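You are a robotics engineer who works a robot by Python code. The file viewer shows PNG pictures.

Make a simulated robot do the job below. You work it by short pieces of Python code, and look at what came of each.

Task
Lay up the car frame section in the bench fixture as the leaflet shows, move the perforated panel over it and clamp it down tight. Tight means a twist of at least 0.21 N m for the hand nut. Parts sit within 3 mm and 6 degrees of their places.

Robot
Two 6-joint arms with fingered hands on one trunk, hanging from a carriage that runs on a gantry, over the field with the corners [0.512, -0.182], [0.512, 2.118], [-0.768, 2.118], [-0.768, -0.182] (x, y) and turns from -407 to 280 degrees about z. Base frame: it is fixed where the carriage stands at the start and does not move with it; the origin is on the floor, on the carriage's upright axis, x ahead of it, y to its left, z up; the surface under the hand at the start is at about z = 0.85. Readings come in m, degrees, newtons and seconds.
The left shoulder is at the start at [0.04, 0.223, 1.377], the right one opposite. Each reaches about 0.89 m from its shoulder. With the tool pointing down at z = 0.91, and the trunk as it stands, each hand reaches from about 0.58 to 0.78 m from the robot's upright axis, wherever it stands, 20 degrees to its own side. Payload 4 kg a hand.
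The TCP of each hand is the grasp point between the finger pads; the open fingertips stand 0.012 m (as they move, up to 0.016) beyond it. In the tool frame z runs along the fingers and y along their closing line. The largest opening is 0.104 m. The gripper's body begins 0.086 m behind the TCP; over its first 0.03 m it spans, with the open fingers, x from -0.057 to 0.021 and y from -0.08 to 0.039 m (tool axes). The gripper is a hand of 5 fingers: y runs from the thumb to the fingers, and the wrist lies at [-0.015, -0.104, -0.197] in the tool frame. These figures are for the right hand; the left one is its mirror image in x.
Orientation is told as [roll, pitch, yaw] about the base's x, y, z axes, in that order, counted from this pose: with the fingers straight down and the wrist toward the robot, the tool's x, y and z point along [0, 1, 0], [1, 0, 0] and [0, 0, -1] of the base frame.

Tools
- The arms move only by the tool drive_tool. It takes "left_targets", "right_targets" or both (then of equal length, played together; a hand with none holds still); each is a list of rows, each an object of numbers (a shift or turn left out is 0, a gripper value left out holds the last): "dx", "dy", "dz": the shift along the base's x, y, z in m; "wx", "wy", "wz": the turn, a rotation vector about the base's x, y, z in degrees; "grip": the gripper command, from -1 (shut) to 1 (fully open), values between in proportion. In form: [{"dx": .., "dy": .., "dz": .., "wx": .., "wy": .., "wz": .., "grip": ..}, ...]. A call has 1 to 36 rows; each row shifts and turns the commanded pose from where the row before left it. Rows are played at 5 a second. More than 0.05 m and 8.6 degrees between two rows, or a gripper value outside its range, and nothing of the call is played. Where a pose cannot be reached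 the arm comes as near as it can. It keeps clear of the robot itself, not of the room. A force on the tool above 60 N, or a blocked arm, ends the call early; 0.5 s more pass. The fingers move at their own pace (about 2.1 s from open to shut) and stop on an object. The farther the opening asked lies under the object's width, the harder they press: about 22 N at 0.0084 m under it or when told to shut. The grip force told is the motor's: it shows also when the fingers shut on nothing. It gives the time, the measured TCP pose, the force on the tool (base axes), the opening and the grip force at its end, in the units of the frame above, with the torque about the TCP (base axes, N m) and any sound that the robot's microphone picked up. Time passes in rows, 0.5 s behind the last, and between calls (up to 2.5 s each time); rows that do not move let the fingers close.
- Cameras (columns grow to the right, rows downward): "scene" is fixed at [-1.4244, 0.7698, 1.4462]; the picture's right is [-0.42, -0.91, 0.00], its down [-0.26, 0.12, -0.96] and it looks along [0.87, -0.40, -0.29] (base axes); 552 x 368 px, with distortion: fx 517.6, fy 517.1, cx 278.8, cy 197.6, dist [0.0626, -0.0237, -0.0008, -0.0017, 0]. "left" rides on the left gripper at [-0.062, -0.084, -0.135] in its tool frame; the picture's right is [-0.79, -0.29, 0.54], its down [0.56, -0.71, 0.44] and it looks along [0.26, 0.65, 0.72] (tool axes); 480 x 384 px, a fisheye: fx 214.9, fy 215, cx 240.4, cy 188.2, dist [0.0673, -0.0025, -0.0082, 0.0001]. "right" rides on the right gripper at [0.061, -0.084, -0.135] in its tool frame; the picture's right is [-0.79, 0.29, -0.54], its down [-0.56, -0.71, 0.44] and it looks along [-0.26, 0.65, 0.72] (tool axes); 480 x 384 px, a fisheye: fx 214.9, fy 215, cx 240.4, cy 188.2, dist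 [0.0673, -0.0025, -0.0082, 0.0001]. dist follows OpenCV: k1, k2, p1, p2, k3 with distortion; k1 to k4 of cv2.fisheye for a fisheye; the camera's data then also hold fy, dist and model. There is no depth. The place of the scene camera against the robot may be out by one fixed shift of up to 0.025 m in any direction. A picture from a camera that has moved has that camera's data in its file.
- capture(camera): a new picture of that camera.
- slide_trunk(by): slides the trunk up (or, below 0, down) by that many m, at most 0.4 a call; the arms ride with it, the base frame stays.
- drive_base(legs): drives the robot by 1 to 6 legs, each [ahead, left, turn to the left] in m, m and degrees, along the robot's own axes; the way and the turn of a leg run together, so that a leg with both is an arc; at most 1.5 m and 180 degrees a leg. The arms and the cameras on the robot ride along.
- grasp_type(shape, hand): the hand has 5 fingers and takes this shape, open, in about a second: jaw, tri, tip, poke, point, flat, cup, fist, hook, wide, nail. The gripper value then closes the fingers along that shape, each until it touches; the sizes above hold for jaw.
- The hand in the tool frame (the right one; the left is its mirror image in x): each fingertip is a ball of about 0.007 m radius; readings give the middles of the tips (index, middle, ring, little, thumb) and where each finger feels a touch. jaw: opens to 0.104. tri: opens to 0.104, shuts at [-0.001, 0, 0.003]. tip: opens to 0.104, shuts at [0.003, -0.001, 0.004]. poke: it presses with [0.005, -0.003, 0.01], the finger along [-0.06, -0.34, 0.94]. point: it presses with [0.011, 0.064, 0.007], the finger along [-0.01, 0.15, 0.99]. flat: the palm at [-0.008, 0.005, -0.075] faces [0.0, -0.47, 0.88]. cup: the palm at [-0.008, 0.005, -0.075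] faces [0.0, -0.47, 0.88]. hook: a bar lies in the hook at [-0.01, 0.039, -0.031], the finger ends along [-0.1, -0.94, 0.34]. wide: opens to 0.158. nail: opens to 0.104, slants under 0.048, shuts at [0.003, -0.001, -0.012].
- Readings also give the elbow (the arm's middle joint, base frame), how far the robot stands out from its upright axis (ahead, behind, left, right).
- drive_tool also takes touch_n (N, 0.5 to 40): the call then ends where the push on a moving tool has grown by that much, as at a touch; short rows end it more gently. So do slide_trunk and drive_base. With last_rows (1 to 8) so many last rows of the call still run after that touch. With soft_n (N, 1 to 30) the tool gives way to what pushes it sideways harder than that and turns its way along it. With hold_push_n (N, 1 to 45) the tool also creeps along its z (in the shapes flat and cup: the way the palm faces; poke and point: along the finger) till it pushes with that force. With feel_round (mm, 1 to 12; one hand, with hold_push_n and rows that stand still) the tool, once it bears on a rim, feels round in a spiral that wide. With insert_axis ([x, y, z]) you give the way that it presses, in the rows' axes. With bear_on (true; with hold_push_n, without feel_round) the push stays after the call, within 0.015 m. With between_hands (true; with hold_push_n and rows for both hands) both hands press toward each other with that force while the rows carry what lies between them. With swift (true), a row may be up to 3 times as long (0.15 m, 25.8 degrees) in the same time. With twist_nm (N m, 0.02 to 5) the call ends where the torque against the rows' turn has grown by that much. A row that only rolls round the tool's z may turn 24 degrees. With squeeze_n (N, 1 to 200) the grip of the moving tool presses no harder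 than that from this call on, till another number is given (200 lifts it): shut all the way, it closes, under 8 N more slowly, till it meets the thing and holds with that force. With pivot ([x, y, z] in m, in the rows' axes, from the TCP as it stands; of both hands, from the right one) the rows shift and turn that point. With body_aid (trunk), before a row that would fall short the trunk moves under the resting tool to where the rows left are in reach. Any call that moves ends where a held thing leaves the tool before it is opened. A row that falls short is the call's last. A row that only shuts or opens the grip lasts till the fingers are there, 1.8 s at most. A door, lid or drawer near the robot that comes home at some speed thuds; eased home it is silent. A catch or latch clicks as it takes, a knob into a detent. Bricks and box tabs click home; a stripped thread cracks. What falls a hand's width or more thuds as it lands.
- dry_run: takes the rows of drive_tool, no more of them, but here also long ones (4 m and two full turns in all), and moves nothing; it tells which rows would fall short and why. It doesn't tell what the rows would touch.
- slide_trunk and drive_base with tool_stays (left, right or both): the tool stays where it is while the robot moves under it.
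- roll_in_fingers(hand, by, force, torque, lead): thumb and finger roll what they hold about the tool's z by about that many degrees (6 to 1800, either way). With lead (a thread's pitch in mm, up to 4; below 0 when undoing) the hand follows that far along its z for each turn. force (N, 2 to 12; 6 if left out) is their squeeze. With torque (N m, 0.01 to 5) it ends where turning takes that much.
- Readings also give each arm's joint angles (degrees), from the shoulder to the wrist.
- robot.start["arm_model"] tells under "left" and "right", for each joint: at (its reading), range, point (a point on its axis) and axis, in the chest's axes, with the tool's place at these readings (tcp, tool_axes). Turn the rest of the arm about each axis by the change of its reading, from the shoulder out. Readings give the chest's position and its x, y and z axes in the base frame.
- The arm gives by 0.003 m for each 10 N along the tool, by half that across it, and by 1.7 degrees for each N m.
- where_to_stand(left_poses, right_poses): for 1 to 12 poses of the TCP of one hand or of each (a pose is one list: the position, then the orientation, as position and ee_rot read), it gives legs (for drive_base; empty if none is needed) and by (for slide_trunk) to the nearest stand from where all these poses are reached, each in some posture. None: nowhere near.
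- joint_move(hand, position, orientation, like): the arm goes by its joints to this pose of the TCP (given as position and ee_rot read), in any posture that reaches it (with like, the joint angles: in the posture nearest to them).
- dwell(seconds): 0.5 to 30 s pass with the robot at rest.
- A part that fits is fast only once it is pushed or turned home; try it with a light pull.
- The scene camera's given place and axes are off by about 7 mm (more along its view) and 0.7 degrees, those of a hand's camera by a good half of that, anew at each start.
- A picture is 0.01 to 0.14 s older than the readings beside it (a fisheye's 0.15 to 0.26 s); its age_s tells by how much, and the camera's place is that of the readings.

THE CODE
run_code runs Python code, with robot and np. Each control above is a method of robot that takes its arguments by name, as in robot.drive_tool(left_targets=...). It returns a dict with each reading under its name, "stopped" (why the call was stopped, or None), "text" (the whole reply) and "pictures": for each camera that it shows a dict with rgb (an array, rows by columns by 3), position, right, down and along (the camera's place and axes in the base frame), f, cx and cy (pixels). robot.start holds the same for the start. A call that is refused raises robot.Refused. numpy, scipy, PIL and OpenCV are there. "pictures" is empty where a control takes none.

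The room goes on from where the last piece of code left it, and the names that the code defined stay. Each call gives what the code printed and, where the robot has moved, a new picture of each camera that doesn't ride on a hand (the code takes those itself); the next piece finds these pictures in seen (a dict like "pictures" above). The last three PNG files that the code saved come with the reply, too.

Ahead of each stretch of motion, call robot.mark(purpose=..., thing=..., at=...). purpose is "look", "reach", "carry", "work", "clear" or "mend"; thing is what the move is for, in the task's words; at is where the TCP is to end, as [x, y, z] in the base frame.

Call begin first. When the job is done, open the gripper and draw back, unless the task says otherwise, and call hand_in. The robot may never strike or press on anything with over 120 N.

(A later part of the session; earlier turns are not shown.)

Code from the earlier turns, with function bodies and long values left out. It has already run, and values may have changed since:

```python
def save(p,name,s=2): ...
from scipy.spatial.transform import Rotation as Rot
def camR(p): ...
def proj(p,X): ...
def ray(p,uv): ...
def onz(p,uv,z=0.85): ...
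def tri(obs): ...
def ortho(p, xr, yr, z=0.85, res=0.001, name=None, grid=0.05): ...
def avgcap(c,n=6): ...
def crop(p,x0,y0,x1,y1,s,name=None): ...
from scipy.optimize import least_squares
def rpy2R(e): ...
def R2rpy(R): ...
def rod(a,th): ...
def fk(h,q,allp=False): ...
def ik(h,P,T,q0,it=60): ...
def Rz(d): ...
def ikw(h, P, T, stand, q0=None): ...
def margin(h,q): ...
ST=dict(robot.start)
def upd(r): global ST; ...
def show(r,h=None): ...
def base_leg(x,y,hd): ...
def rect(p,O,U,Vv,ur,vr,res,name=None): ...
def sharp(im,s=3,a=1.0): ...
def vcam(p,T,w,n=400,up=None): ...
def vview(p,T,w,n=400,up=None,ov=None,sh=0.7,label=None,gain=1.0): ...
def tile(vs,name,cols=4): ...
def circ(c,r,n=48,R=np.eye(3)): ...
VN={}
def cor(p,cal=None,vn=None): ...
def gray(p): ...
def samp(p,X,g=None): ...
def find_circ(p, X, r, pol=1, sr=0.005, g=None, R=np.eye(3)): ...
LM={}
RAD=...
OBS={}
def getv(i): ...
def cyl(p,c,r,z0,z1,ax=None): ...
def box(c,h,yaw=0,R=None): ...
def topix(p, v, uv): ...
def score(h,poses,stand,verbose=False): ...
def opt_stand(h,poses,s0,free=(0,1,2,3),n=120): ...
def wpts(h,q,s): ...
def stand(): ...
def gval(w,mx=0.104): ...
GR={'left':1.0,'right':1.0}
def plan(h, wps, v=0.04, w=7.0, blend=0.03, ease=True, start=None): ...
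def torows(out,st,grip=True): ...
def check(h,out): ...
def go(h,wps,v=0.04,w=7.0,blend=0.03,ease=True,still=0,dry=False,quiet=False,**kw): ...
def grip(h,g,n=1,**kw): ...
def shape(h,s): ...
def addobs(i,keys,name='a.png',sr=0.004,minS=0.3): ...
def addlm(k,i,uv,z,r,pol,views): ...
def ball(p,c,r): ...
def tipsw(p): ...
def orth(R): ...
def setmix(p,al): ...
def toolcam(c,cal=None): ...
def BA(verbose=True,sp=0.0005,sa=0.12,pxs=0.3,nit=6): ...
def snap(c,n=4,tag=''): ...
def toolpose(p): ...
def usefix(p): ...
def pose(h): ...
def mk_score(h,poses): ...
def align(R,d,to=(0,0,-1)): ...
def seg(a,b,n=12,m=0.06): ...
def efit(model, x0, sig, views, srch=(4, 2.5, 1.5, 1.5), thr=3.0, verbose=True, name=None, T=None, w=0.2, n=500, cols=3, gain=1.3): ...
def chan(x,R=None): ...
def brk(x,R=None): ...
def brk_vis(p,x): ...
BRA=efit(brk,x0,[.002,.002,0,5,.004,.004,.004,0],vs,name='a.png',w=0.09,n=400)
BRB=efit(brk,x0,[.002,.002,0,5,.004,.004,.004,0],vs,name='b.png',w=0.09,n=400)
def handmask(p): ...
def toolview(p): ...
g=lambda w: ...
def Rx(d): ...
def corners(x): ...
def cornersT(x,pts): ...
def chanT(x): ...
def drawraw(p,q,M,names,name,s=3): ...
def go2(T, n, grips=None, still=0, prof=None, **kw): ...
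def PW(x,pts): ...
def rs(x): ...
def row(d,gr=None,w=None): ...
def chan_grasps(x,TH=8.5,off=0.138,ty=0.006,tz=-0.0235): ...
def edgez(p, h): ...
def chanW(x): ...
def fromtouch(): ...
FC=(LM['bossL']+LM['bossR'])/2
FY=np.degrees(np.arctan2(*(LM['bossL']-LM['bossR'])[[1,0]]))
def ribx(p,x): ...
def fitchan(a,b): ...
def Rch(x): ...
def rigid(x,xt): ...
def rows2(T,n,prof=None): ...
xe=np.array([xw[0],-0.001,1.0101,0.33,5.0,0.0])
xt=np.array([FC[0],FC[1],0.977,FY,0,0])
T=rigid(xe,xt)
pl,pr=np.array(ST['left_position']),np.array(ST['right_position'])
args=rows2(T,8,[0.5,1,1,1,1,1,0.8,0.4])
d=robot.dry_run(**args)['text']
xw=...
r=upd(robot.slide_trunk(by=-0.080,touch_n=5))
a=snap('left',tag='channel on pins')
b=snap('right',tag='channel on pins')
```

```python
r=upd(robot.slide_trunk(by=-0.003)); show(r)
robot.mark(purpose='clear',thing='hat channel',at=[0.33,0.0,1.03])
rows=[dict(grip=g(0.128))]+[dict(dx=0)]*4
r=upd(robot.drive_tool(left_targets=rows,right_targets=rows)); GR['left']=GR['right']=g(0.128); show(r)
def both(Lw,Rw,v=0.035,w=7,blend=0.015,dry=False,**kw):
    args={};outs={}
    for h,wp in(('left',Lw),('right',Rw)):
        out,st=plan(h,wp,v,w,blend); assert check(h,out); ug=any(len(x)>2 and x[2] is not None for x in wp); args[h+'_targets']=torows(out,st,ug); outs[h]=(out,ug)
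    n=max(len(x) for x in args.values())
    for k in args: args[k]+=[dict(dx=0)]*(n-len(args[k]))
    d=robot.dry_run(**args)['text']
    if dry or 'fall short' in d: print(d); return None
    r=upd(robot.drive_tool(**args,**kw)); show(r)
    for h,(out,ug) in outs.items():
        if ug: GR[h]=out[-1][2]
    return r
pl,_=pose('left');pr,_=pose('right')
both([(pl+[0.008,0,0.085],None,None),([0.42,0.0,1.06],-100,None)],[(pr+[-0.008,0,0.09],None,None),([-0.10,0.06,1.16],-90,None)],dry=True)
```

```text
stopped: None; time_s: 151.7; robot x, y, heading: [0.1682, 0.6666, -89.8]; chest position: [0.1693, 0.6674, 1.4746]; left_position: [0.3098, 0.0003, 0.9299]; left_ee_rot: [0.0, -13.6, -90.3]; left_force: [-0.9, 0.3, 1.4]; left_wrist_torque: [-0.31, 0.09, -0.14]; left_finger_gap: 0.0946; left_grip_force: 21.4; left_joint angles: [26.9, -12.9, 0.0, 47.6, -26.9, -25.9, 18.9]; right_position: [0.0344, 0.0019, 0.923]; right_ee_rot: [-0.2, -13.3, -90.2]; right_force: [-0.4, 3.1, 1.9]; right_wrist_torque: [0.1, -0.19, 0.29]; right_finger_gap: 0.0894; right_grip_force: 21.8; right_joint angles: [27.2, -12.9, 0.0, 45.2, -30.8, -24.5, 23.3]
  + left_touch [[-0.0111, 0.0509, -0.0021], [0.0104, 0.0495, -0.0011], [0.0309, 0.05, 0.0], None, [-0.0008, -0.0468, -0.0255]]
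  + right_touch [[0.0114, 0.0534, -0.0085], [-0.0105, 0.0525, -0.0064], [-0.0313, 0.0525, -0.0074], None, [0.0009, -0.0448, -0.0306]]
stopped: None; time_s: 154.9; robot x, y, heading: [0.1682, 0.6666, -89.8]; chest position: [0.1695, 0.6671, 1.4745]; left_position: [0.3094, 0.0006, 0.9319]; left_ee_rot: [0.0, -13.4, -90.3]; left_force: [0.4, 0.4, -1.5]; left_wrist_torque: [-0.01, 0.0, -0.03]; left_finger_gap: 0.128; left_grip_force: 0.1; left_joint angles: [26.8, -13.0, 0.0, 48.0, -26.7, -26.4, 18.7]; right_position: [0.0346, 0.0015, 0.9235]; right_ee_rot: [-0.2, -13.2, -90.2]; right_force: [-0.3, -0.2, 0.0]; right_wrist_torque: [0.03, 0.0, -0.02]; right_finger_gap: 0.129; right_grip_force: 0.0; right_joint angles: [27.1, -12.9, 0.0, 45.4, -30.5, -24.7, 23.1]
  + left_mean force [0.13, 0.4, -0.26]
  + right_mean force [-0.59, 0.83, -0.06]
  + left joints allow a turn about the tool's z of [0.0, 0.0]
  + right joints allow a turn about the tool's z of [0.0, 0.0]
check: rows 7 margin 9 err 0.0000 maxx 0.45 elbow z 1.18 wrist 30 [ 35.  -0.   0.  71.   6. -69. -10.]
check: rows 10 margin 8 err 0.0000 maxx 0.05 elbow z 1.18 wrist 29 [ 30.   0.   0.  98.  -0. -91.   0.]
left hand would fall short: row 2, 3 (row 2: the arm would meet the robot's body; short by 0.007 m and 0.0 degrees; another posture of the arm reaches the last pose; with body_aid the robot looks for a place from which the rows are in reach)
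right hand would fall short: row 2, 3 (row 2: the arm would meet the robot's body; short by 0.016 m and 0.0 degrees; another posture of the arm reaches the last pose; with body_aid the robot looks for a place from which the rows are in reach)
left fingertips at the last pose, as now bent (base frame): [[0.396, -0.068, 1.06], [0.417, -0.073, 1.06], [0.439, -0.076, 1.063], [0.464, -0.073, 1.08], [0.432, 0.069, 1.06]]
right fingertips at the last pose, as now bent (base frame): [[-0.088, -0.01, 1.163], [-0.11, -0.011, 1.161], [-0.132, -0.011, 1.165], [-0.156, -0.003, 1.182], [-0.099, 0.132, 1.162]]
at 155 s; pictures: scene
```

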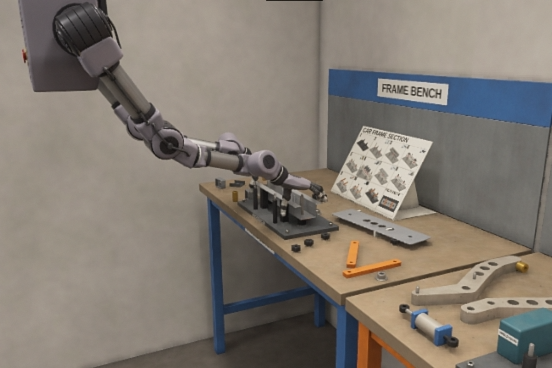

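```python
def mk_score(h,poses):
    cache={}
    def f(s,verbose=False):
        ms=[]
        for j,(x,y,z,yw) in enumerate(poses):
            q,e=ikw(h,[x,y,z],rpy2R([0,0,yw]) if np.ndim(yw)==0 else rpy2R(yw),s,cache.get(j))
            if e<1e-3 and q[5]<0 and q[3]>10 and q[1]<70: cache[j]=q
            W=wpts(h,q,s); wall=(0.835-W[:,0].max()-0.09)*300
            m=min(margin(h,q),-q[5]-10,q[3]-20,wall+10,65-q[1],(q[1]+12)*1.5) if e<1e-3 else -40-e*300
            ms.append(m)
            if verbose: print((x,y,z,yw),round(m,1),q.round(0),'elbow',W[2].round(2))
        ms=np.array(ms); return -(-3*np.log(np.exp(-ms/3).sum()))
    return f
pick=[(0.591,-0.096,0.862,-131),(0.591,-0.096,1.0,-131),(0.658,-0.003,0.862,-45),(0.658,-0.003,1.0,-60),(0.69,-0.148,0.885,-100),(0.69,-0.148,0.96,-100),(0.434,0.09,0.885,-110),(0.41,0.03,0.885,-90),(0.665,0.075,0.885,-81),(0.67,-0.2,0.885,-133)]
plL=[(0.306,0.003,1.0,-180),(0.306,0.003,0.912,-180),(0.306,0.003,1.02,-130)]
plR=[(0.036,0.003,1.0,-180),(0.036,0.003,0.912,-180),(0.036,0.003,1.02,-130)]
slots=[(0.221,0.003,0.99,-180),(0.121,0.003,0.94,-180)]
sA=opt_stand('left',pick+plL+slots,[0.42,0.58,-122,1.3775],n=160)
sB=opt_stand('left',pick[:2]+plR+plL,[0.38,0.55,-125,1.3775],n=160)
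```

```text
stand [   0.413     0.5479 -119.6659    1.4431]
(0.591, -0.096, 0.862, -131) 18.5 [  3.  30.   0.  77.  46. -47. -25.] elbow [0.72 0.28 1.15]
(0.591, -0.096, 1.0, -131) -4.5 [ -4.  45.   0. 101.  48. -57.  -4.] elbow [0.79 0.27 1.2 ]
(0.658, -0.003, 0.862, -45) 26.2 [-10.  18.   0.  88. -20. -71.  85.] elbow [0.69 0.38 1.11]
(0.658, -0.003, 1.0, -60) -2.6 [-19.  34.   0. 117.  -3. -84.  75.] elbow [0.79 0.36 1.16]
(0.69, -0.148, 0.885, -100) 12.6 [  4.  36.   0.  69.  30. -41.  11.] elbow [0.74 0.26 1.17]
(0.69, -0.148, 0.96, -100) -1.3 [ -2.  44.   0.  85.  32. -49.  21.] elbow [0.78 0.26 1.19]
(0.434, 0.09, 0.885, -110) 5.2 [-16.  -9.   0. 106. -14. -53.   9.] elbow [0.57 0.48 1.11]
(0.41, 0.03, 0.885, -90) 2.3 [ -4. -10.   0.  92. -31. -56.  36.] elbow [0.53 0.43 1.1 ]
(0.665, 0.075, 0.885, -81) -4.9 [-34.  27.   0. 107. -12. -50.  65.] elbow [0.79 0.45 1.17]
(0.67, -0.2, 0.885, -133) 2.9 [ 39.  36.   0.  23.  65. -50. -67.] elbow [0.66 0.13 1.25]
(0.306, 0.003, 1.0, -180) 17.6 [ 19.  -0.   0.  95.  31. -93. -52.] elbow [0.52 0.28 1.13]
(0.306, 0.003, 0.912, -180) 17.8 [ 18.  -0.   0.  81.  32. -80. -61.] elbow [0.52 0.29 1.12]
(0.306, 0.003, 1.02, -130) -3.8 [ 11. -15.   0. 104.  -7. -79. -13.] elbow [0.47 0.36 1.12]
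(0.221, 0.003, 0.99, -180) 2.5 [ 26. -10.   0.  82.  21. -87. -55.] elbow [0.45 0.28 1.15]
(0.121, 0.003, 0.94, -180) -6.9 [ 38. -17.   0.  50.  17. -66. -56.] elbow [0.39 0.25 1.2 ]
stand [   0.2704    0.7338 -125.663     1.2134]
(0.591, -0.096, 0.862, -131) 10.9 [ 48.  54.   0.  31.  62. -69. -54.] elbow [0.56 0.27 1.1 ]
(0.591, -0.096, 1.0, -131) 4.6 [ 50.  60.   0.  49.  61. -84. -40.] elbow [0.58 0.28 1.13]
(0.036, 0.003, 1.0, -180) 18.9 [ 73.   5.   0.  39.  32. -90. -52.] elbow [0.26 0.28 1.14]
(0.036, 0.003, 0.912, -180) 9.9 [ 69.   5.   0.  30.  33. -80. -59.] elbow [0.26 0.29 1.12]
(0.036, 0.003, 1.02, -130) 13.4 [ 60.  -3.   0.  64.  -0. -88.  -2.] elbow [0.23 0.33 1.07]
(0.306, 0.003, 1.0, -180) 8.7 [  47.   39.    0.   79.   67. -106.  -47.] elbow [0.48 0.27 1.05]
(0.306, 0.003, 0.912, -180) 17.3 [ 40.  37.   0.  75.  65. -98. -54.] elbow [0.48 0.29 1.02]
(0.306, 0.003, 1.02, -130) 17.1 [ 37.  38.   0. 101.  41. -98.   3.] elbow [0.49 0.3  1.01]
at 155 s; pictures: none, as the robot has not moved
```

```python
pA=[(0.591,-0.096,0.862,-131),(0.591,-0.096,0.95,-131),(0.5,-0.06,1.0,-150)]
pB=[(0.658,-0.003,0.862,-45),(0.658,-0.003,0.95,-45)]
s1=opt_stand('left',pA+plL[:2],[0.36,0.6,-120,1.3775],n=120)
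s2=opt_stand('left',pB+[(0.5,0,1.0,-90)],[0.36,0.6,-105,1.3775],n=100)
s3=opt_stand('left',plR[:2]+[(0.434,0.09,0.885,-100),(0.434,0.09,1.0,-100),(0.036,0.003,1.02,-140)],[0.22,0.6,-125,1.3775],n=120)
```

```text
stand [   0.3541    0.5853 -117.8461    1.4791]
(0.591, -0.096, 0.862, -131) 27.9 [ 18.  31.   0.  48.  60. -44. -51.] elbow [0.63 0.26 1.21]
(0.591, -0.096, 0.95, -131) 26.7 [  8.  38.   0.  74.  56. -52. -30.] elbow [0.69 0.29 1.22]
(0.5, -0.06, 1.0, -150) 30.1 [  8.  35.   0.  89.  56. -66. -36.] elbow [0.67 0.29 1.2 ]
(0.306, 0.003, 1.0, -180) 27.2 [ 21.   8.   0.  86.  40. -88. -59.] elbow [0.5  0.29 1.17]
(0.306, 0.003, 0.912, -180) 27.6 [ 22.   6.   0.  68.  40. -75. -69.] elbow [0.49 0.29 1.17]
stand [   0.3273    0.6427 -111.8553    1.4304]
(0.658, -0.003, 0.862, -45) 43.7 [ 11.  21.   0.  64. -15. -60.  71.] elbow [0.6  0.39 1.12]
(0.658, -0.003, 0.95, -45) 39.0 [  9.  26.   0.  82.  -8. -76.  67.] elbow [0.63 0.39 1.13]
(0.5, 0, 1.0, -90) 39.1 [ 11.  16.   0.  98.   2. -75.  24.] elbow [0.57 0.4  1.11]
stand [   0.3226    0.6152 -139.1866    1.4944]
(0.036, 0.003, 1.0, -180) 31.3 [ 30.   9.   0.  66.  34. -71. -47.] elbow [0.32 0.25 1.22]
(0.036, 0.003, 0.912, -180) 20.3 [ 37.   8.   0.  40.  39. -55. -61.] elbow [0.3  0.24 1.24]
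(0.434, 0.09, 0.885, -100) 29.1 [-34.  25.   0.  96. -16. -39.  69.] elbow [0.65 0.41 1.22]
(0.434, 0.09, 1.0, -100) 17.2 [-49.  46.   0. 120. -10. -54.  85.] elbow [0.72 0.34 1.31]
(0.036, 0.003, 1.02, -140) 19.4 [ 23.   1.   0.  77.   2. -64.  -1.] elbow [0.32 0.31 1.19]
at 155 s; pictures: none, as the robot has not moved
```

```python
import inspect
robot.mark(purpose="clear", thing="hat channel", at=[0.46,-0.02,1.05])
Lw=[((0.36,0.0,0.995),[0,-10,-92],None),((0.46,-0.02,1.05),-105,None)]
Rw=[((-0.018,0.002,0.99),[0,-10,-90],None),((-0.10,0.06,1.14),-90,None)]
r=both(Lw,Rw,v=0.04)
```

```text
check: rows 7 margin 11 err 0.0000 maxx 0.50 elbow z 1.18 wrist 31 [ 40.   5.   0.  61.  16. -66. -19.]
check: rows 8 margin 11 err 0.0000 maxx 0.04 elbow z 1.18 wrist 30 [ 28.   0.   0.  96.  -0. -88.   0.]
stopped: None; time_s: 157.0; robot x, y, heading: [0.1682, 0.6666, -89.8]; chest position: [0.1699, 0.666, 1.4731]; left_position: [0.4599, -0.0199, 1.0439]; left_ee_rot: [-0.1, -0.4, -104.9]; left_force: [-0.3, 0.4, 0.4]; left_wrist_torque: [0.04, 0.0, -0.04]; left_finger_gap: 0.1279; left_grip_force: 0.1; left_joint angles: [39.3, 5.1, 0.0, 61.1, 15.7, -64.9, -19.1]; right_position: [-0.1004, 0.0608, 1.1394]; right_ee_rot: [0.0, 0.3, -89.8]; right_force: [0.2, 0.3, 0.1]; right_wrist_torque: [-0.01, 0.01, 0.04]; right_finger_gap: 0.1286; right_grip_force: 0.1; right_joint angles: [28.3, 0.3, 0.0, 96.5, 0.2, -88.1, 0.0]
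  + left joints allow a turn about the tool's z of [40.0, -90.0]
  + right joints allow a turn about the tool's z of [110.0, -100.0]
at 157 s; pictures: scene
```

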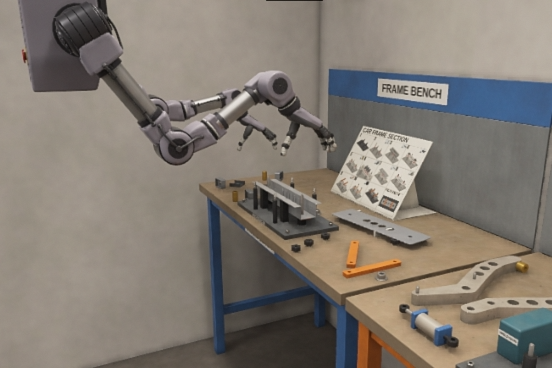

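```python
pl=snap('left'); pr=snap('right'); print(pl['id'],pr['id']); save(pl,'a.png'); save(pr,'b.png')
```

```text
70 71
at 157 s; pictures: a.png, b.png
```

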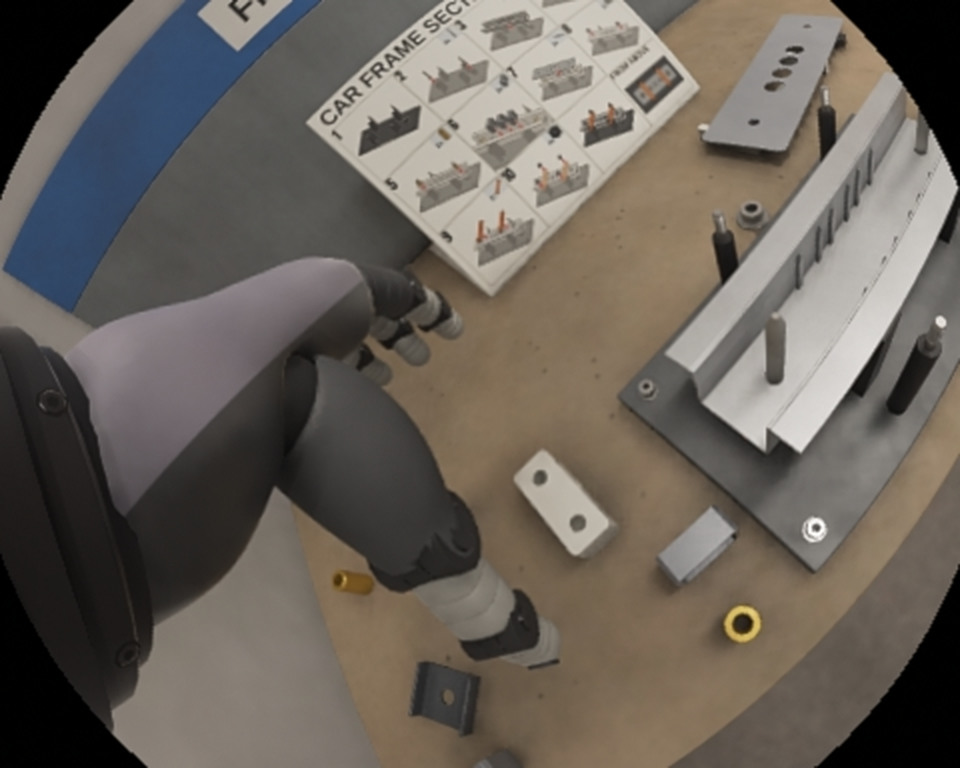

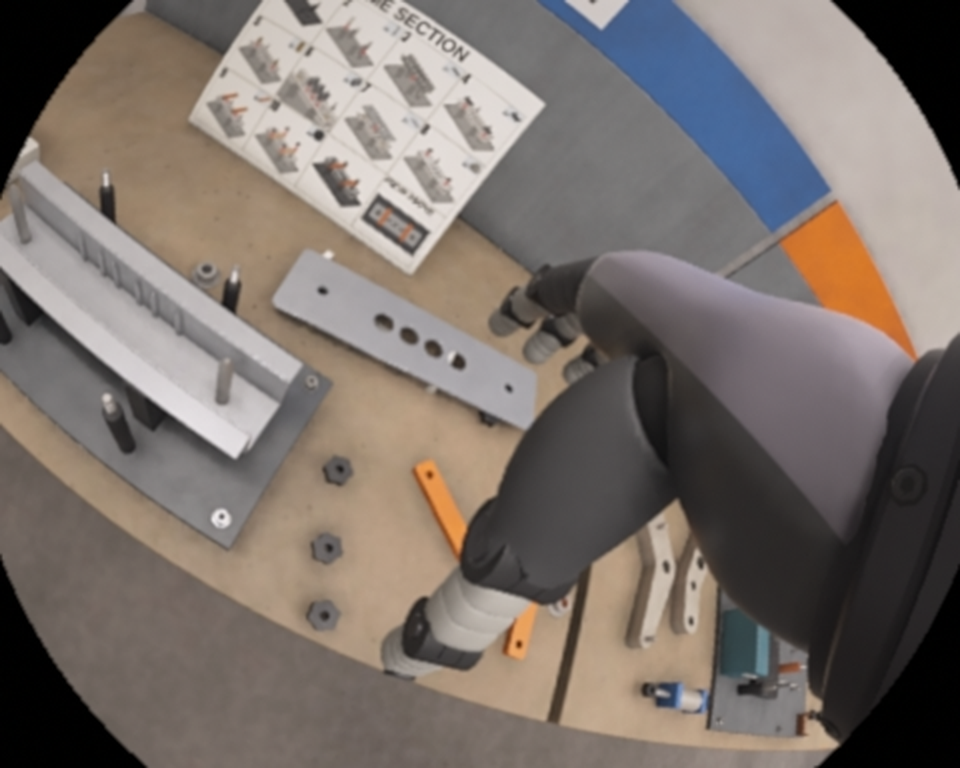

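```python
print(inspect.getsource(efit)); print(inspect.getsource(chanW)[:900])
t1=addobs(70,['scrFL','scrNL','stNL','slvB','brB','colA','panL','sp1','sp5','sp3','sp4','sp6'],None)
t2=addobs(71,['scrFR','scrNR','stNR','colA','panL','panR','nut1','nut2','nut3','barA1'],None)
tile(t1+t2,'a.png',8)
```

```text
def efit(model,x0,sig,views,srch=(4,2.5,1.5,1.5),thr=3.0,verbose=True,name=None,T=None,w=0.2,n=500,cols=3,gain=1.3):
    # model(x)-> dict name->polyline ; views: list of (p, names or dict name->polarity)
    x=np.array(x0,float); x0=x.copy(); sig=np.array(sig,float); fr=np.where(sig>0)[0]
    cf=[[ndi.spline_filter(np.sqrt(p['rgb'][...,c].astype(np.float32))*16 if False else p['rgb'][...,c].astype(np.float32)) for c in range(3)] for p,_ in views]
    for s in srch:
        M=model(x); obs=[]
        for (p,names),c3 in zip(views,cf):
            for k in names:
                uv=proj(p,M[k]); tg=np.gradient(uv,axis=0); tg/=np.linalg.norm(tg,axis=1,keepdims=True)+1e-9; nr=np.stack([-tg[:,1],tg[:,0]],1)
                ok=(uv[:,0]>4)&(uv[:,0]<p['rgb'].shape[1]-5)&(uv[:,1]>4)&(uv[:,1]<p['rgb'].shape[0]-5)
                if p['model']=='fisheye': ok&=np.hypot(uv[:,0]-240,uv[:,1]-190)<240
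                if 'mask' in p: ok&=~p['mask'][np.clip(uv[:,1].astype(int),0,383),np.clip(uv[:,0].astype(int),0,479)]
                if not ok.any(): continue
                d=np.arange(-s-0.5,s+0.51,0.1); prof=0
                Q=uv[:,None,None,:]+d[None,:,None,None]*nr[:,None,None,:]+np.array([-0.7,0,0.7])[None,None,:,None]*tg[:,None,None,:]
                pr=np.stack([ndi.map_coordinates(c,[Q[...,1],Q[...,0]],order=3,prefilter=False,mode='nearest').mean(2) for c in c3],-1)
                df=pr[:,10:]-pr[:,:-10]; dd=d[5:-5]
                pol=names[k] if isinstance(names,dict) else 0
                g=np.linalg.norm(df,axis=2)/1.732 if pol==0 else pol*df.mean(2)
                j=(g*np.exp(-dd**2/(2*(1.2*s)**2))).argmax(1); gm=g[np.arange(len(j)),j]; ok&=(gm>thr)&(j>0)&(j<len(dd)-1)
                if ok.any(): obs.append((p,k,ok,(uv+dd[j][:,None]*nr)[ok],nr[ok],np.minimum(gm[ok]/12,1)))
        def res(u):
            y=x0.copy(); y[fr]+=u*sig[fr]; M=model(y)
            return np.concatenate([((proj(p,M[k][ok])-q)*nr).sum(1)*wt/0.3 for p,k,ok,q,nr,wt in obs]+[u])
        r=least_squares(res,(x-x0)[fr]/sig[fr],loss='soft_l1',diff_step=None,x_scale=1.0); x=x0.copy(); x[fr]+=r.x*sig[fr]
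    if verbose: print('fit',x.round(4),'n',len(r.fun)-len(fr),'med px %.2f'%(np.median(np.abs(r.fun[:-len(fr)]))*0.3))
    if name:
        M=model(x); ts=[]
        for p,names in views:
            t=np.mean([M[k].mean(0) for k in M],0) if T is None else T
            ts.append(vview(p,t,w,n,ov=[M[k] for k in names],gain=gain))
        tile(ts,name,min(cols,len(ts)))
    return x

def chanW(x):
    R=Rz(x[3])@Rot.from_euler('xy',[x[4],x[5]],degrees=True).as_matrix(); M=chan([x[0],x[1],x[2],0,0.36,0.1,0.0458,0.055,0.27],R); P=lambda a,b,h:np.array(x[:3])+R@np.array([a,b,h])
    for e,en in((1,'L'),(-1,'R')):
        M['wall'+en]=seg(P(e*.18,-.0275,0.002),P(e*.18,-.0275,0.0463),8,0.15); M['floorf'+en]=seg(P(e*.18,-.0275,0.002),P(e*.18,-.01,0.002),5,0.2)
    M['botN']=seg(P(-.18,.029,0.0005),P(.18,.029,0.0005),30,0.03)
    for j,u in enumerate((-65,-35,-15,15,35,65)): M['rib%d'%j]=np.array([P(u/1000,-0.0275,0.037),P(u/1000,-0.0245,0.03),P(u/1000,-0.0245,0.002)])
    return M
at 157 s; pictures: a.png
```

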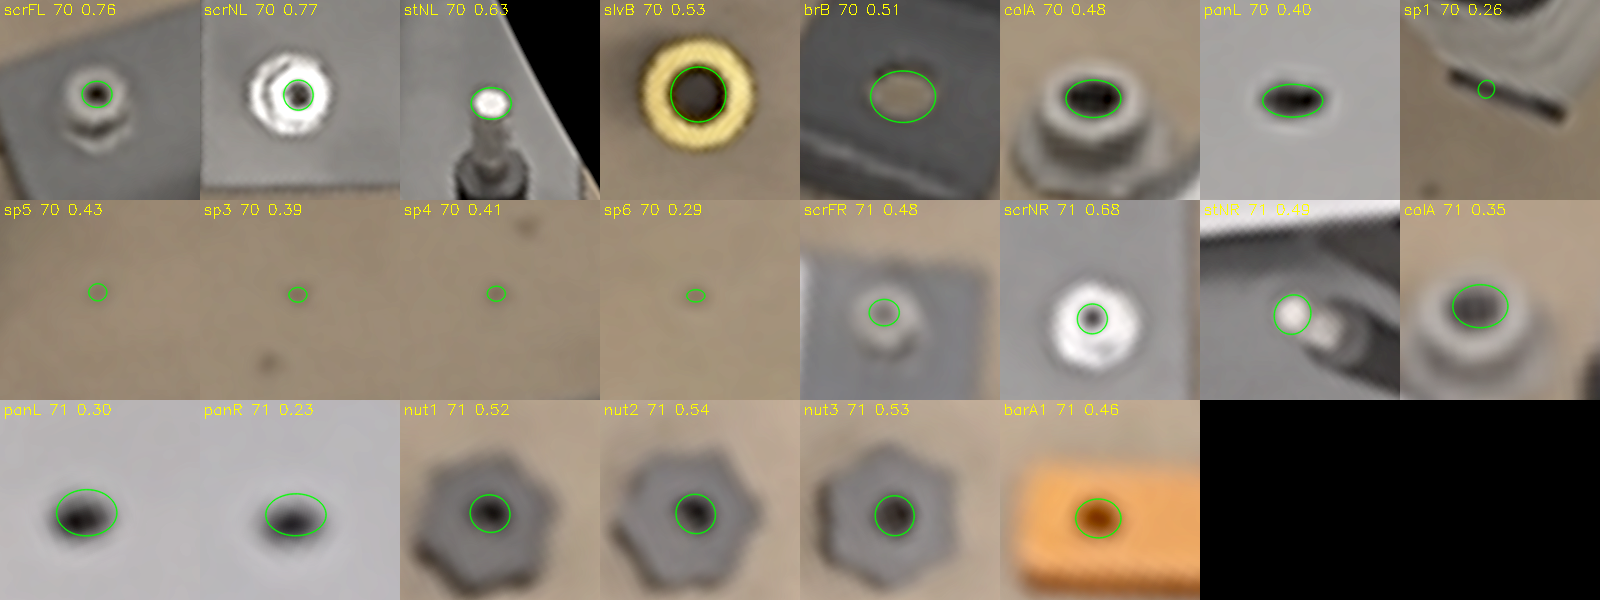

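```python
for k in [('panL',71),('panR',71),('sp1',70),('sp6',70)]: OBS.pop(k,None)
BA(False)
M=chanW([0.1711,0.0027,0.899,0,0,0]); print(list(M.keys()))
cl=cor(pl); cr=cor(pr)
ts=[vview(cl,(0.27,0,0.92),0.22,700,ov=[M[k] for k in M],gain=1.2),vview(cr,(0.08,0,0.92),0.25,700,ov=[M[k] for k in M],gain=1.2)]
tile(ts,'a.png',2)
```

```text
left [ 2.79  1.44 -0.48  0.34  0.35 -0.04] sd [0.4  0.39 0.49 0.05 0.05 0.04]
right [ 2.48  1.32  4.85 -0.1  -0.08 -0.13] sd [0.54 0.45 0.53 0.08 0.07 0.06]
v 70 [-0.09  0.72 -0.09  0.08  0.05 -0.05] n 10 rms 0.19 []
v 71 [-0.58 -1.07 -0.04 -0.27  0.16 -0.15] n 8 rms 0.28 []
bossL [0.3058 0.0027 0.8947] [0.3 0.3 0.8] 5
bossR [0.036  0.0028 0.8947] [0.4 0.4 0.8] 4
sp1 [0.5688 0.0207 0.8504] [0.4 0.4 0.6] 8
['outN', 'outbN', 'inN', 'endNL', 'endNR', 'outF', 'outbF', 'inF', 'endFL', 'endFR', 'holeL', 'floorL', 'holeR', 'floorR', 'wallL', 'floorfL', 'wallR', 'floorfR', 'botN', 'rib0', 'rib1', 'rib2', 'rib3', 'rib4', 'rib5']
at 157 s; pictures: a.png
```

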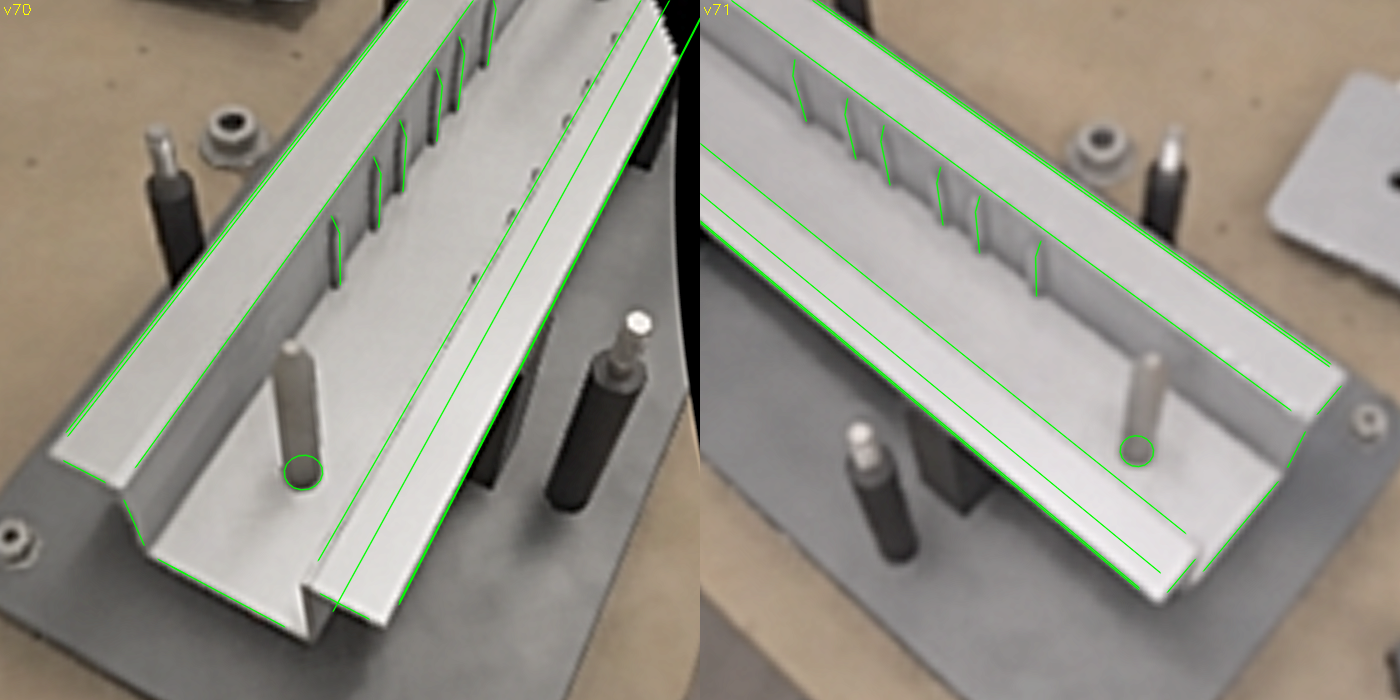

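```python
xch=efit(chanW,[0.1711,0.0027,0.899,0,0,0],[.003,.003,.003,1,1,1],[(cl,['outN','inN','outF','inF','endNL','endFL','wallL','floorL']),(cr,['outN','outF','inF','endNR','endFR','wallR','floorR'])],srch=(2.5,1.5,1.5))
ts=[vview(cl,(0.41,0.03,0.87),0.09,500,gain=1.2),vview(cl,(0.3059,0.0027,0.95),0.09,500,ov=cyl(cl,LM['bossL'],0.0055,0.901,0.96)+[circ([0.3059,0.0027,0.971],0.0025)],gain=1.2),vview(cr,(0.0362,0.0027,0.95),0.09,500,ov=cyl(cr,LM['bossR'],0.0055,0.901,0.96)+[circ([0.0362,0.0027,0.971],0.0025)],gain=1.2)]
tile(ts,'a.png',3)
```

```text
fit [ 0.1714  0.0011  0.8972  0.2288 -1.6649 -0.3881] n 209 med px 0.20
at 157 s; pictures: a.png
```

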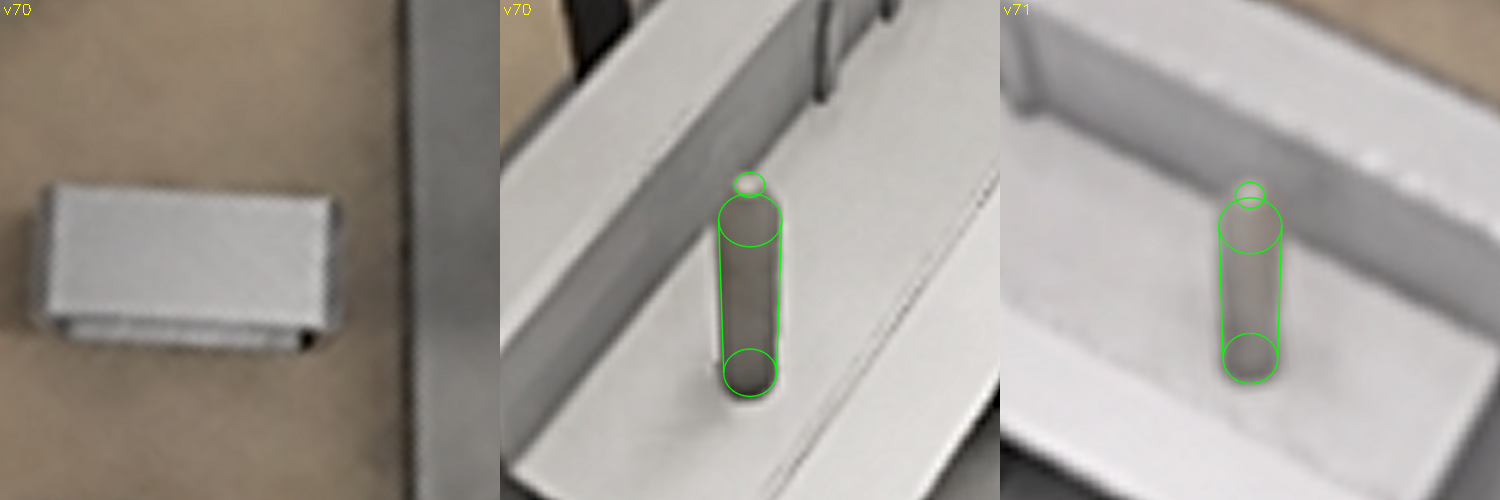

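```python
robot.mark(purpose="reach", thing="first U-bracket", at=[0.5907,-0.0955,0.865])
leg=base_leg(0.354,0.585,-118); print(leg)
r=upd(robot.drive_base(legs=[leg],tool_stays='left')); show(r)
shape('left','tri'); print(stand())
```

```text
[0.03492756999483205, 0.20199439583125883, -28.200000000000003]
stopped: None; time_s: 161.7; robot x, y, heading: [0.3506, 0.5874, -117.5]; chest position: [0.3517, 0.5867, 1.4746]; left_position: [0.4614, -0.0179, 1.0437]; left_ee_rot: [0.1, -0.1, -104.8]; left_force: [-0.9, -1.0, -0.2]; left_wrist_torque: [0.02, -0.04, 0.01]; left_finger_gap: 0.1279; left_grip_force: 0.1; left_joint angles: [1.4, 18.4, 0.0, 110.1, 7.6, -75.3, 18.9]; right_position: [-0.171, 0.1788, 1.138]; right_ee_rot: [0.0, 0.3, -117.8]; right_force: [0.2, -0.8, 1.1]; right_wrist_torque: [-0.02, 0.0, 0.0]; right_finger_gap: 0.1286; right_grip_force: 0.0; right_joint angles: [28.4, 0.3, 0.0, 96.3, 0.2, -88.0, 0.0]
tips [[-0.0113, 0.0576, 0.0035], [0.0097, 0.0601, 0.004], [0.0264, -0.0065, -0.0502], [0.0417, -0.01, -0.0554], [0.0001, -0.0599, 0.0013]]
[0.3519, 0.5867, np.float64(-117.64645875412847), 1.4746]
at 163 s; pictures: scene
```

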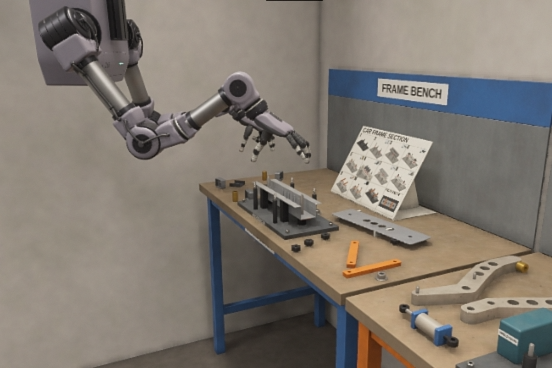

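```python
r=go('left',[((0.575,-0.088,0.95),-128,gval(0.078)),((0.5907,-0.0955,0.905),-131,gval(0.076))],v=0.04)
print(r['left_fingertips'])
p=snap('left'); print(p['id']); save(p,'a.png')
```

```text
check: rows 7 margin 36 err 0.0000 maxx 0.69 elbow z 1.16 wrist 49 [ 12.  35.   0.  63.  57. -49. -38.]
stopped: None; time_s: 164.4; robot x, y, heading: [0.3507, 0.5873, -117.5]; chest position: [0.352, 0.5868, 1.4746]; left_position: [0.59, -0.0953, 0.9059]; left_ee_rot: [0.0, 0.2, -131.0]; left_force: [-0.7, 0.8, -0.5]; left_wrist_torque: [0.01, 0.0, -0.02]; left_finger_gap: 0.0766; left_grip_force: 0.0; left_joint angles: [11.9, 34.6, 0.0, 64.2, 56.2, -49.1, -37.7]
  + left joints allow a turn about the tool's z of [30.0, -130.0]
[[-0.0098, 0.0445, 0.0038], [0.0097, 0.0451, 0.0036], [0.0259, -0.0068, -0.0548], [0.0411, -0.0086, -0.0616], [0.0001, -0.046, 0.0029]]
72
at 164 s; pictures: scene, a.png
```

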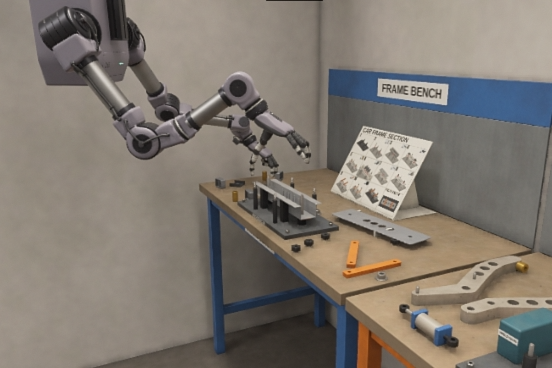

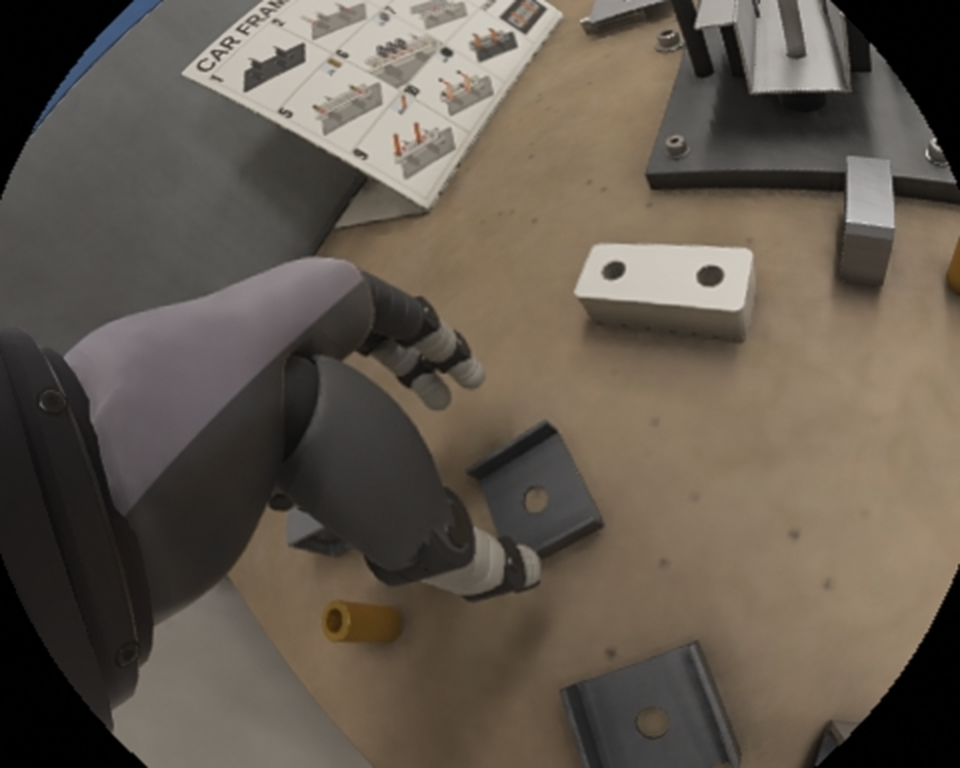

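```python
t1=addobs(72,['scrFL','slvA','brA','brB','colA','sp1','sp2','sp5','sp3','sp4'],None)
BA(False); usefix(p); c=cor(p)
MA=brk(BRA); MB=brk(BRB)
tile(t1,'b.png',5)
tile([vview(c,BRA[:3],0.09,600,ov=list(MA.values()),gain=1.6),vview(c,BRB[:3],0.09,600,ov=list(MB.values()),gain=1.6),vview(c,(0.33,0,0.91),0.14,600,ov=list(chanW([0.1711,0.0027,0.899,0,0,0]).values()),gain=1.3)],'a.png',3)
```

```text
left [ 2.68  1.24 -0.17  0.32  0.34 -0.05] sd [0.38 0.38 0.48 0.05 0.05 0.04]
right [ 2.44  1.2   5.2  -0.09 -0.08 -0.14] sd [0.53 0.45 0.51 0.08 0.07 0.06]
v 71 [-0.61 -1.08 -0.02 -0.27  0.16 -0.15] n 8 rms 0.28 []
v 72 [-1.23 -0.4   0.85 -0.02  0.13  0.17] n 5 rms 0.52 [('slvA', np.float64(1.0))]
bossL [0.306  0.0025 0.8945] [0.3 0.3 0.8] 5
bossR [0.036  0.0024 0.8944] [0.4 0.4 0.8] 4
sp1 [0.5695 0.0206 0.8499] [0.3 0.3 0.6] 9
true pose [ 0.5886 -0.0958  0.9067] [  -0.0575    0.1285 -130.8611] read [0.59, -0.0953, 0.9059] [0.0, 0.2, -131.0]
at 164 s; pictures: b.png, a.png
```

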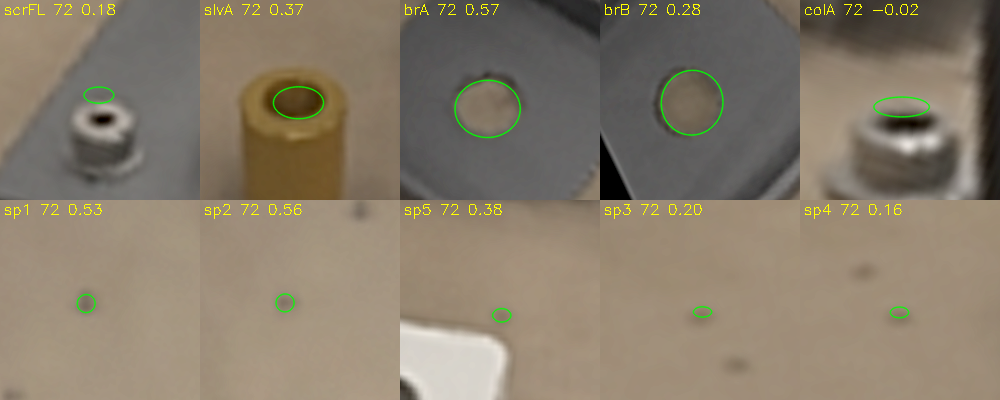

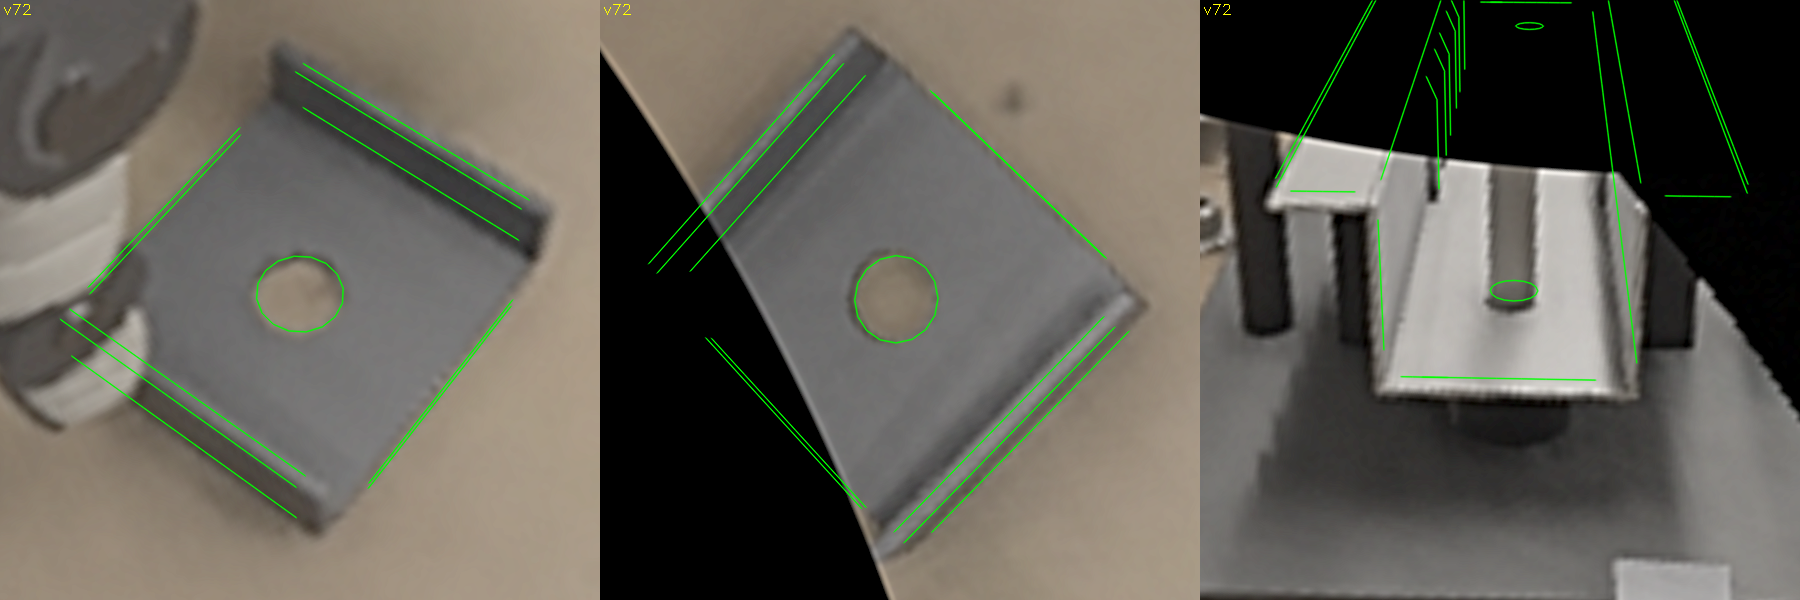

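```python
for k in [k for k in OBS if k[1]==72]: OBS.pop(k)
VN.pop(72,None); BA(False)
p2=snap('left'); print(p2['id'],p2.get('age_s'),p.get('age_s'),p2['position'],p['position'],p2['tcp'],p['tcp'],p2['rot'],p['rot'])
print(np.abs(p2['rgb'].astype(float)-p['rgb']).mean())
t1=addobs(p2['id'],['scrFL','slvA','brA','brB','colA','sp1','sp2','sp5','sp3','sp4'],None,sr=0.007)
tile(t1,'b.png',5)
```

```text
left [ 2.79  1.44 -0.48  0.34  0.35 -0.04] sd [0.4  0.39 0.49 0.05 0.05 0.04]
right [ 2.48  1.32  4.85 -0.1  -0.08 -0.13] sd [0.54 0.45 0.53 0.08 0.07 0.06]
v 70 [-0.09  0.72 -0.09  0.08  0.05 -0.05] n 10 rms 0.19 []
v 71 [-0.58 -1.07 -0.04 -0.27  0.16 -0.15] n 8 rms 0.28 []
bossL [0.3058 0.0027 0.8947] [0.3 0.3 0.8] 5
bossR [0.036  0.0028 0.8947] [0.4 0.4 0.8] 4
sp1 [0.5688 0.0207 0.8504] [0.4 0.4 0.6] 8
73 0.199 0.199 [0.5988 0.0075 1.0425] [0.5988 0.0075 1.0425] [ 0.59   -0.0953  0.9059] [ 0.59   -0.0953  0.9059] [   0.     0.2 -131. ] [   0.     0.2 -131. ]
2.704861111111111
at 164 s; pictures: b.png
```

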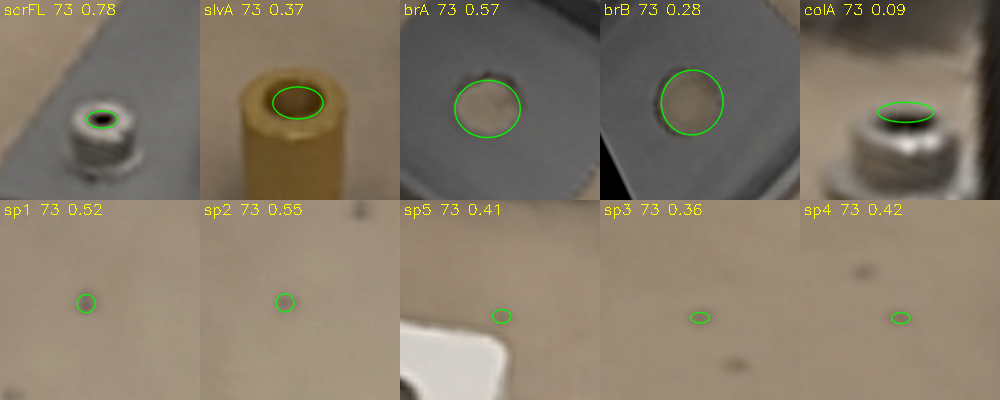

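```python
OBS.pop(('slvA',73),None)
BA(False); print(toolpose(p2)[0],R2rpy(toolpose(p2)[1]))
```

```text
left [ 2.68  1.38 -0.13  0.35  0.33 -0.07] sd [0.38 0.37 0.47 0.05 0.05 0.04]
right [ 2.37  1.2   5.18 -0.08 -0.07 -0.14] sd [0.53 0.45 0.51 0.08 0.07 0.06]
v 71 [-0.62 -1.06 -0.02 -0.27  0.17 -0.15] n 8 rms 0.28 []
v 73 [-1.31 -0.49  1.14 -0.03  0.27  0.14] n 7 rms 0.23 []
bossL [0.3061 0.0024 0.8943] [0.3 0.3 0.8] 5
bossR [0.036  0.0024 0.8943] [0.4 0.4 0.8] 4
sp1 [0.5694 0.0205 0.8499] [0.3 0.3 0.6] 9
[ 0.5885 -0.0959  0.907 ] [  -0.1536    0.022  -130.8921]
at 164 s; pictures: none, as the robot has not moved
```

```python
O73={k[0]:OBS.pop(k) for k in [k for k in OBS if k[1]==73]}; VN.pop(73,None); BA(False)
def reg(p,keys,sr=0.006,sp=0.001,sa=0.25,minS=0.33,name=None,ret=False):
    i=p['id']; VN.pop(i,None); sig=np.r_[[sp]*3,[np.radians(sa)]*3]
    for it,s_ in enumerate((sr,0.0025)):
        c=cor(p); gg=gray(c); ob={}; ts=[]
        for k in keys:
            uv=proj(c,LM[k])
            if not(8<uv[0]<472 and 8<uv[1]<376) or np.hypot(uv[0]-240,uv[1]-190)>236: continue
            Xc,s=find_circ(c,LM[k],*RAD[k],sr=s_,g=gg)
            if s>minS: ob[k]=proj(c,Xc)
            if it==1 and name: ts.append(vview(c,LM[k],0.04,160,ov=[circ(Xc,RAD[k][0])],label='%s %.2f'%(k,s),gain=1.3))
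        if not ob: print('no landmarks'); return []
        f=lambda u:np.r_[((proj(cor(p,vn=u*sig),np.array([LM[k] for k in ob]))-np.array(list(ob.values())))/0.3).ravel(),u]
        r=least_squares(f,np.zeros(6),loss='soft_l1'); VN[i]=r.x*sig
    e=np.linalg.norm(r.fun[:-6].reshape(-1,2),axis=1)*0.3
    print('reg',i,(VN[i]*np.r_[[1000]*3,[57.3]*3]).round(2),{k:round(float(v),1) for k,v in zip(ob,e)})
    if name and not ret: tile(ts,name,min(10,len(ts)))
    return ts
reg(p2,['scrFL','slvA','brA','brB','colA','sp1','sp2','sp5','sp3','sp4','sp6'],name='b.png'); print(toolpose(p2)[0],R2rpy(toolpose(p2)[1]))
c=cor(p2)
tile([vview(c,BRA[:3],0.09,600,ov=list(MA.values()),gain=1.6),vview(c,BRB[:3],0.09,600,ov=list(MB.values()),gain=1.6),vview(c,(0.33,0,0.91),0.14,600,ov=list(chanW([0.1711,0.0027,0.899,0,0,0]).values()),gain=1.3)],'a.png',3)
```

```text
left [ 2.79  1.44 -0.48  0.34  0.35 -0.04] sd [0.4  0.39 0.49 0.05 0.05 0.04]
right [ 2.48  1.32  4.85 -0.1  -0.08 -0.13] sd [0.54 0.45 0.53 0.08 0.07 0.06]
v 70 [-0.09  0.72 -0.09  0.08  0.05 -0.05] n 10 rms 0.19 []
v 71 [-0.58 -1.07 -0.04 -0.27  0.16 -0.15] n 8 rms 0.28 []
bossL [0.3058 0.0027 0.8947] [0.3 0.3 0.8] 5
bossR [0.036  0.0028 0.8947] [0.4 0.4 0.8] 4
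sp1 [0.5688 0.0207 0.8504] [0.4 0.4 0.6] 8
reg 73 [-1.98 -0.43  1.66 -0.18  0.25  0.21] {'scrFL': 0.3, 'slvA': 1.4, 'brA': 0.4, 'colA': 0.0, 'sp1': 0.2, 'sp2': 0.3, 'sp5': 0.3, 'sp3': 0.1, 'sp4': 0.1}
[ 0.5879 -0.0958  0.9075] [  -0.042    -0.0707 -130.8179]
at 164 s; pictures: b.png, a.png
```

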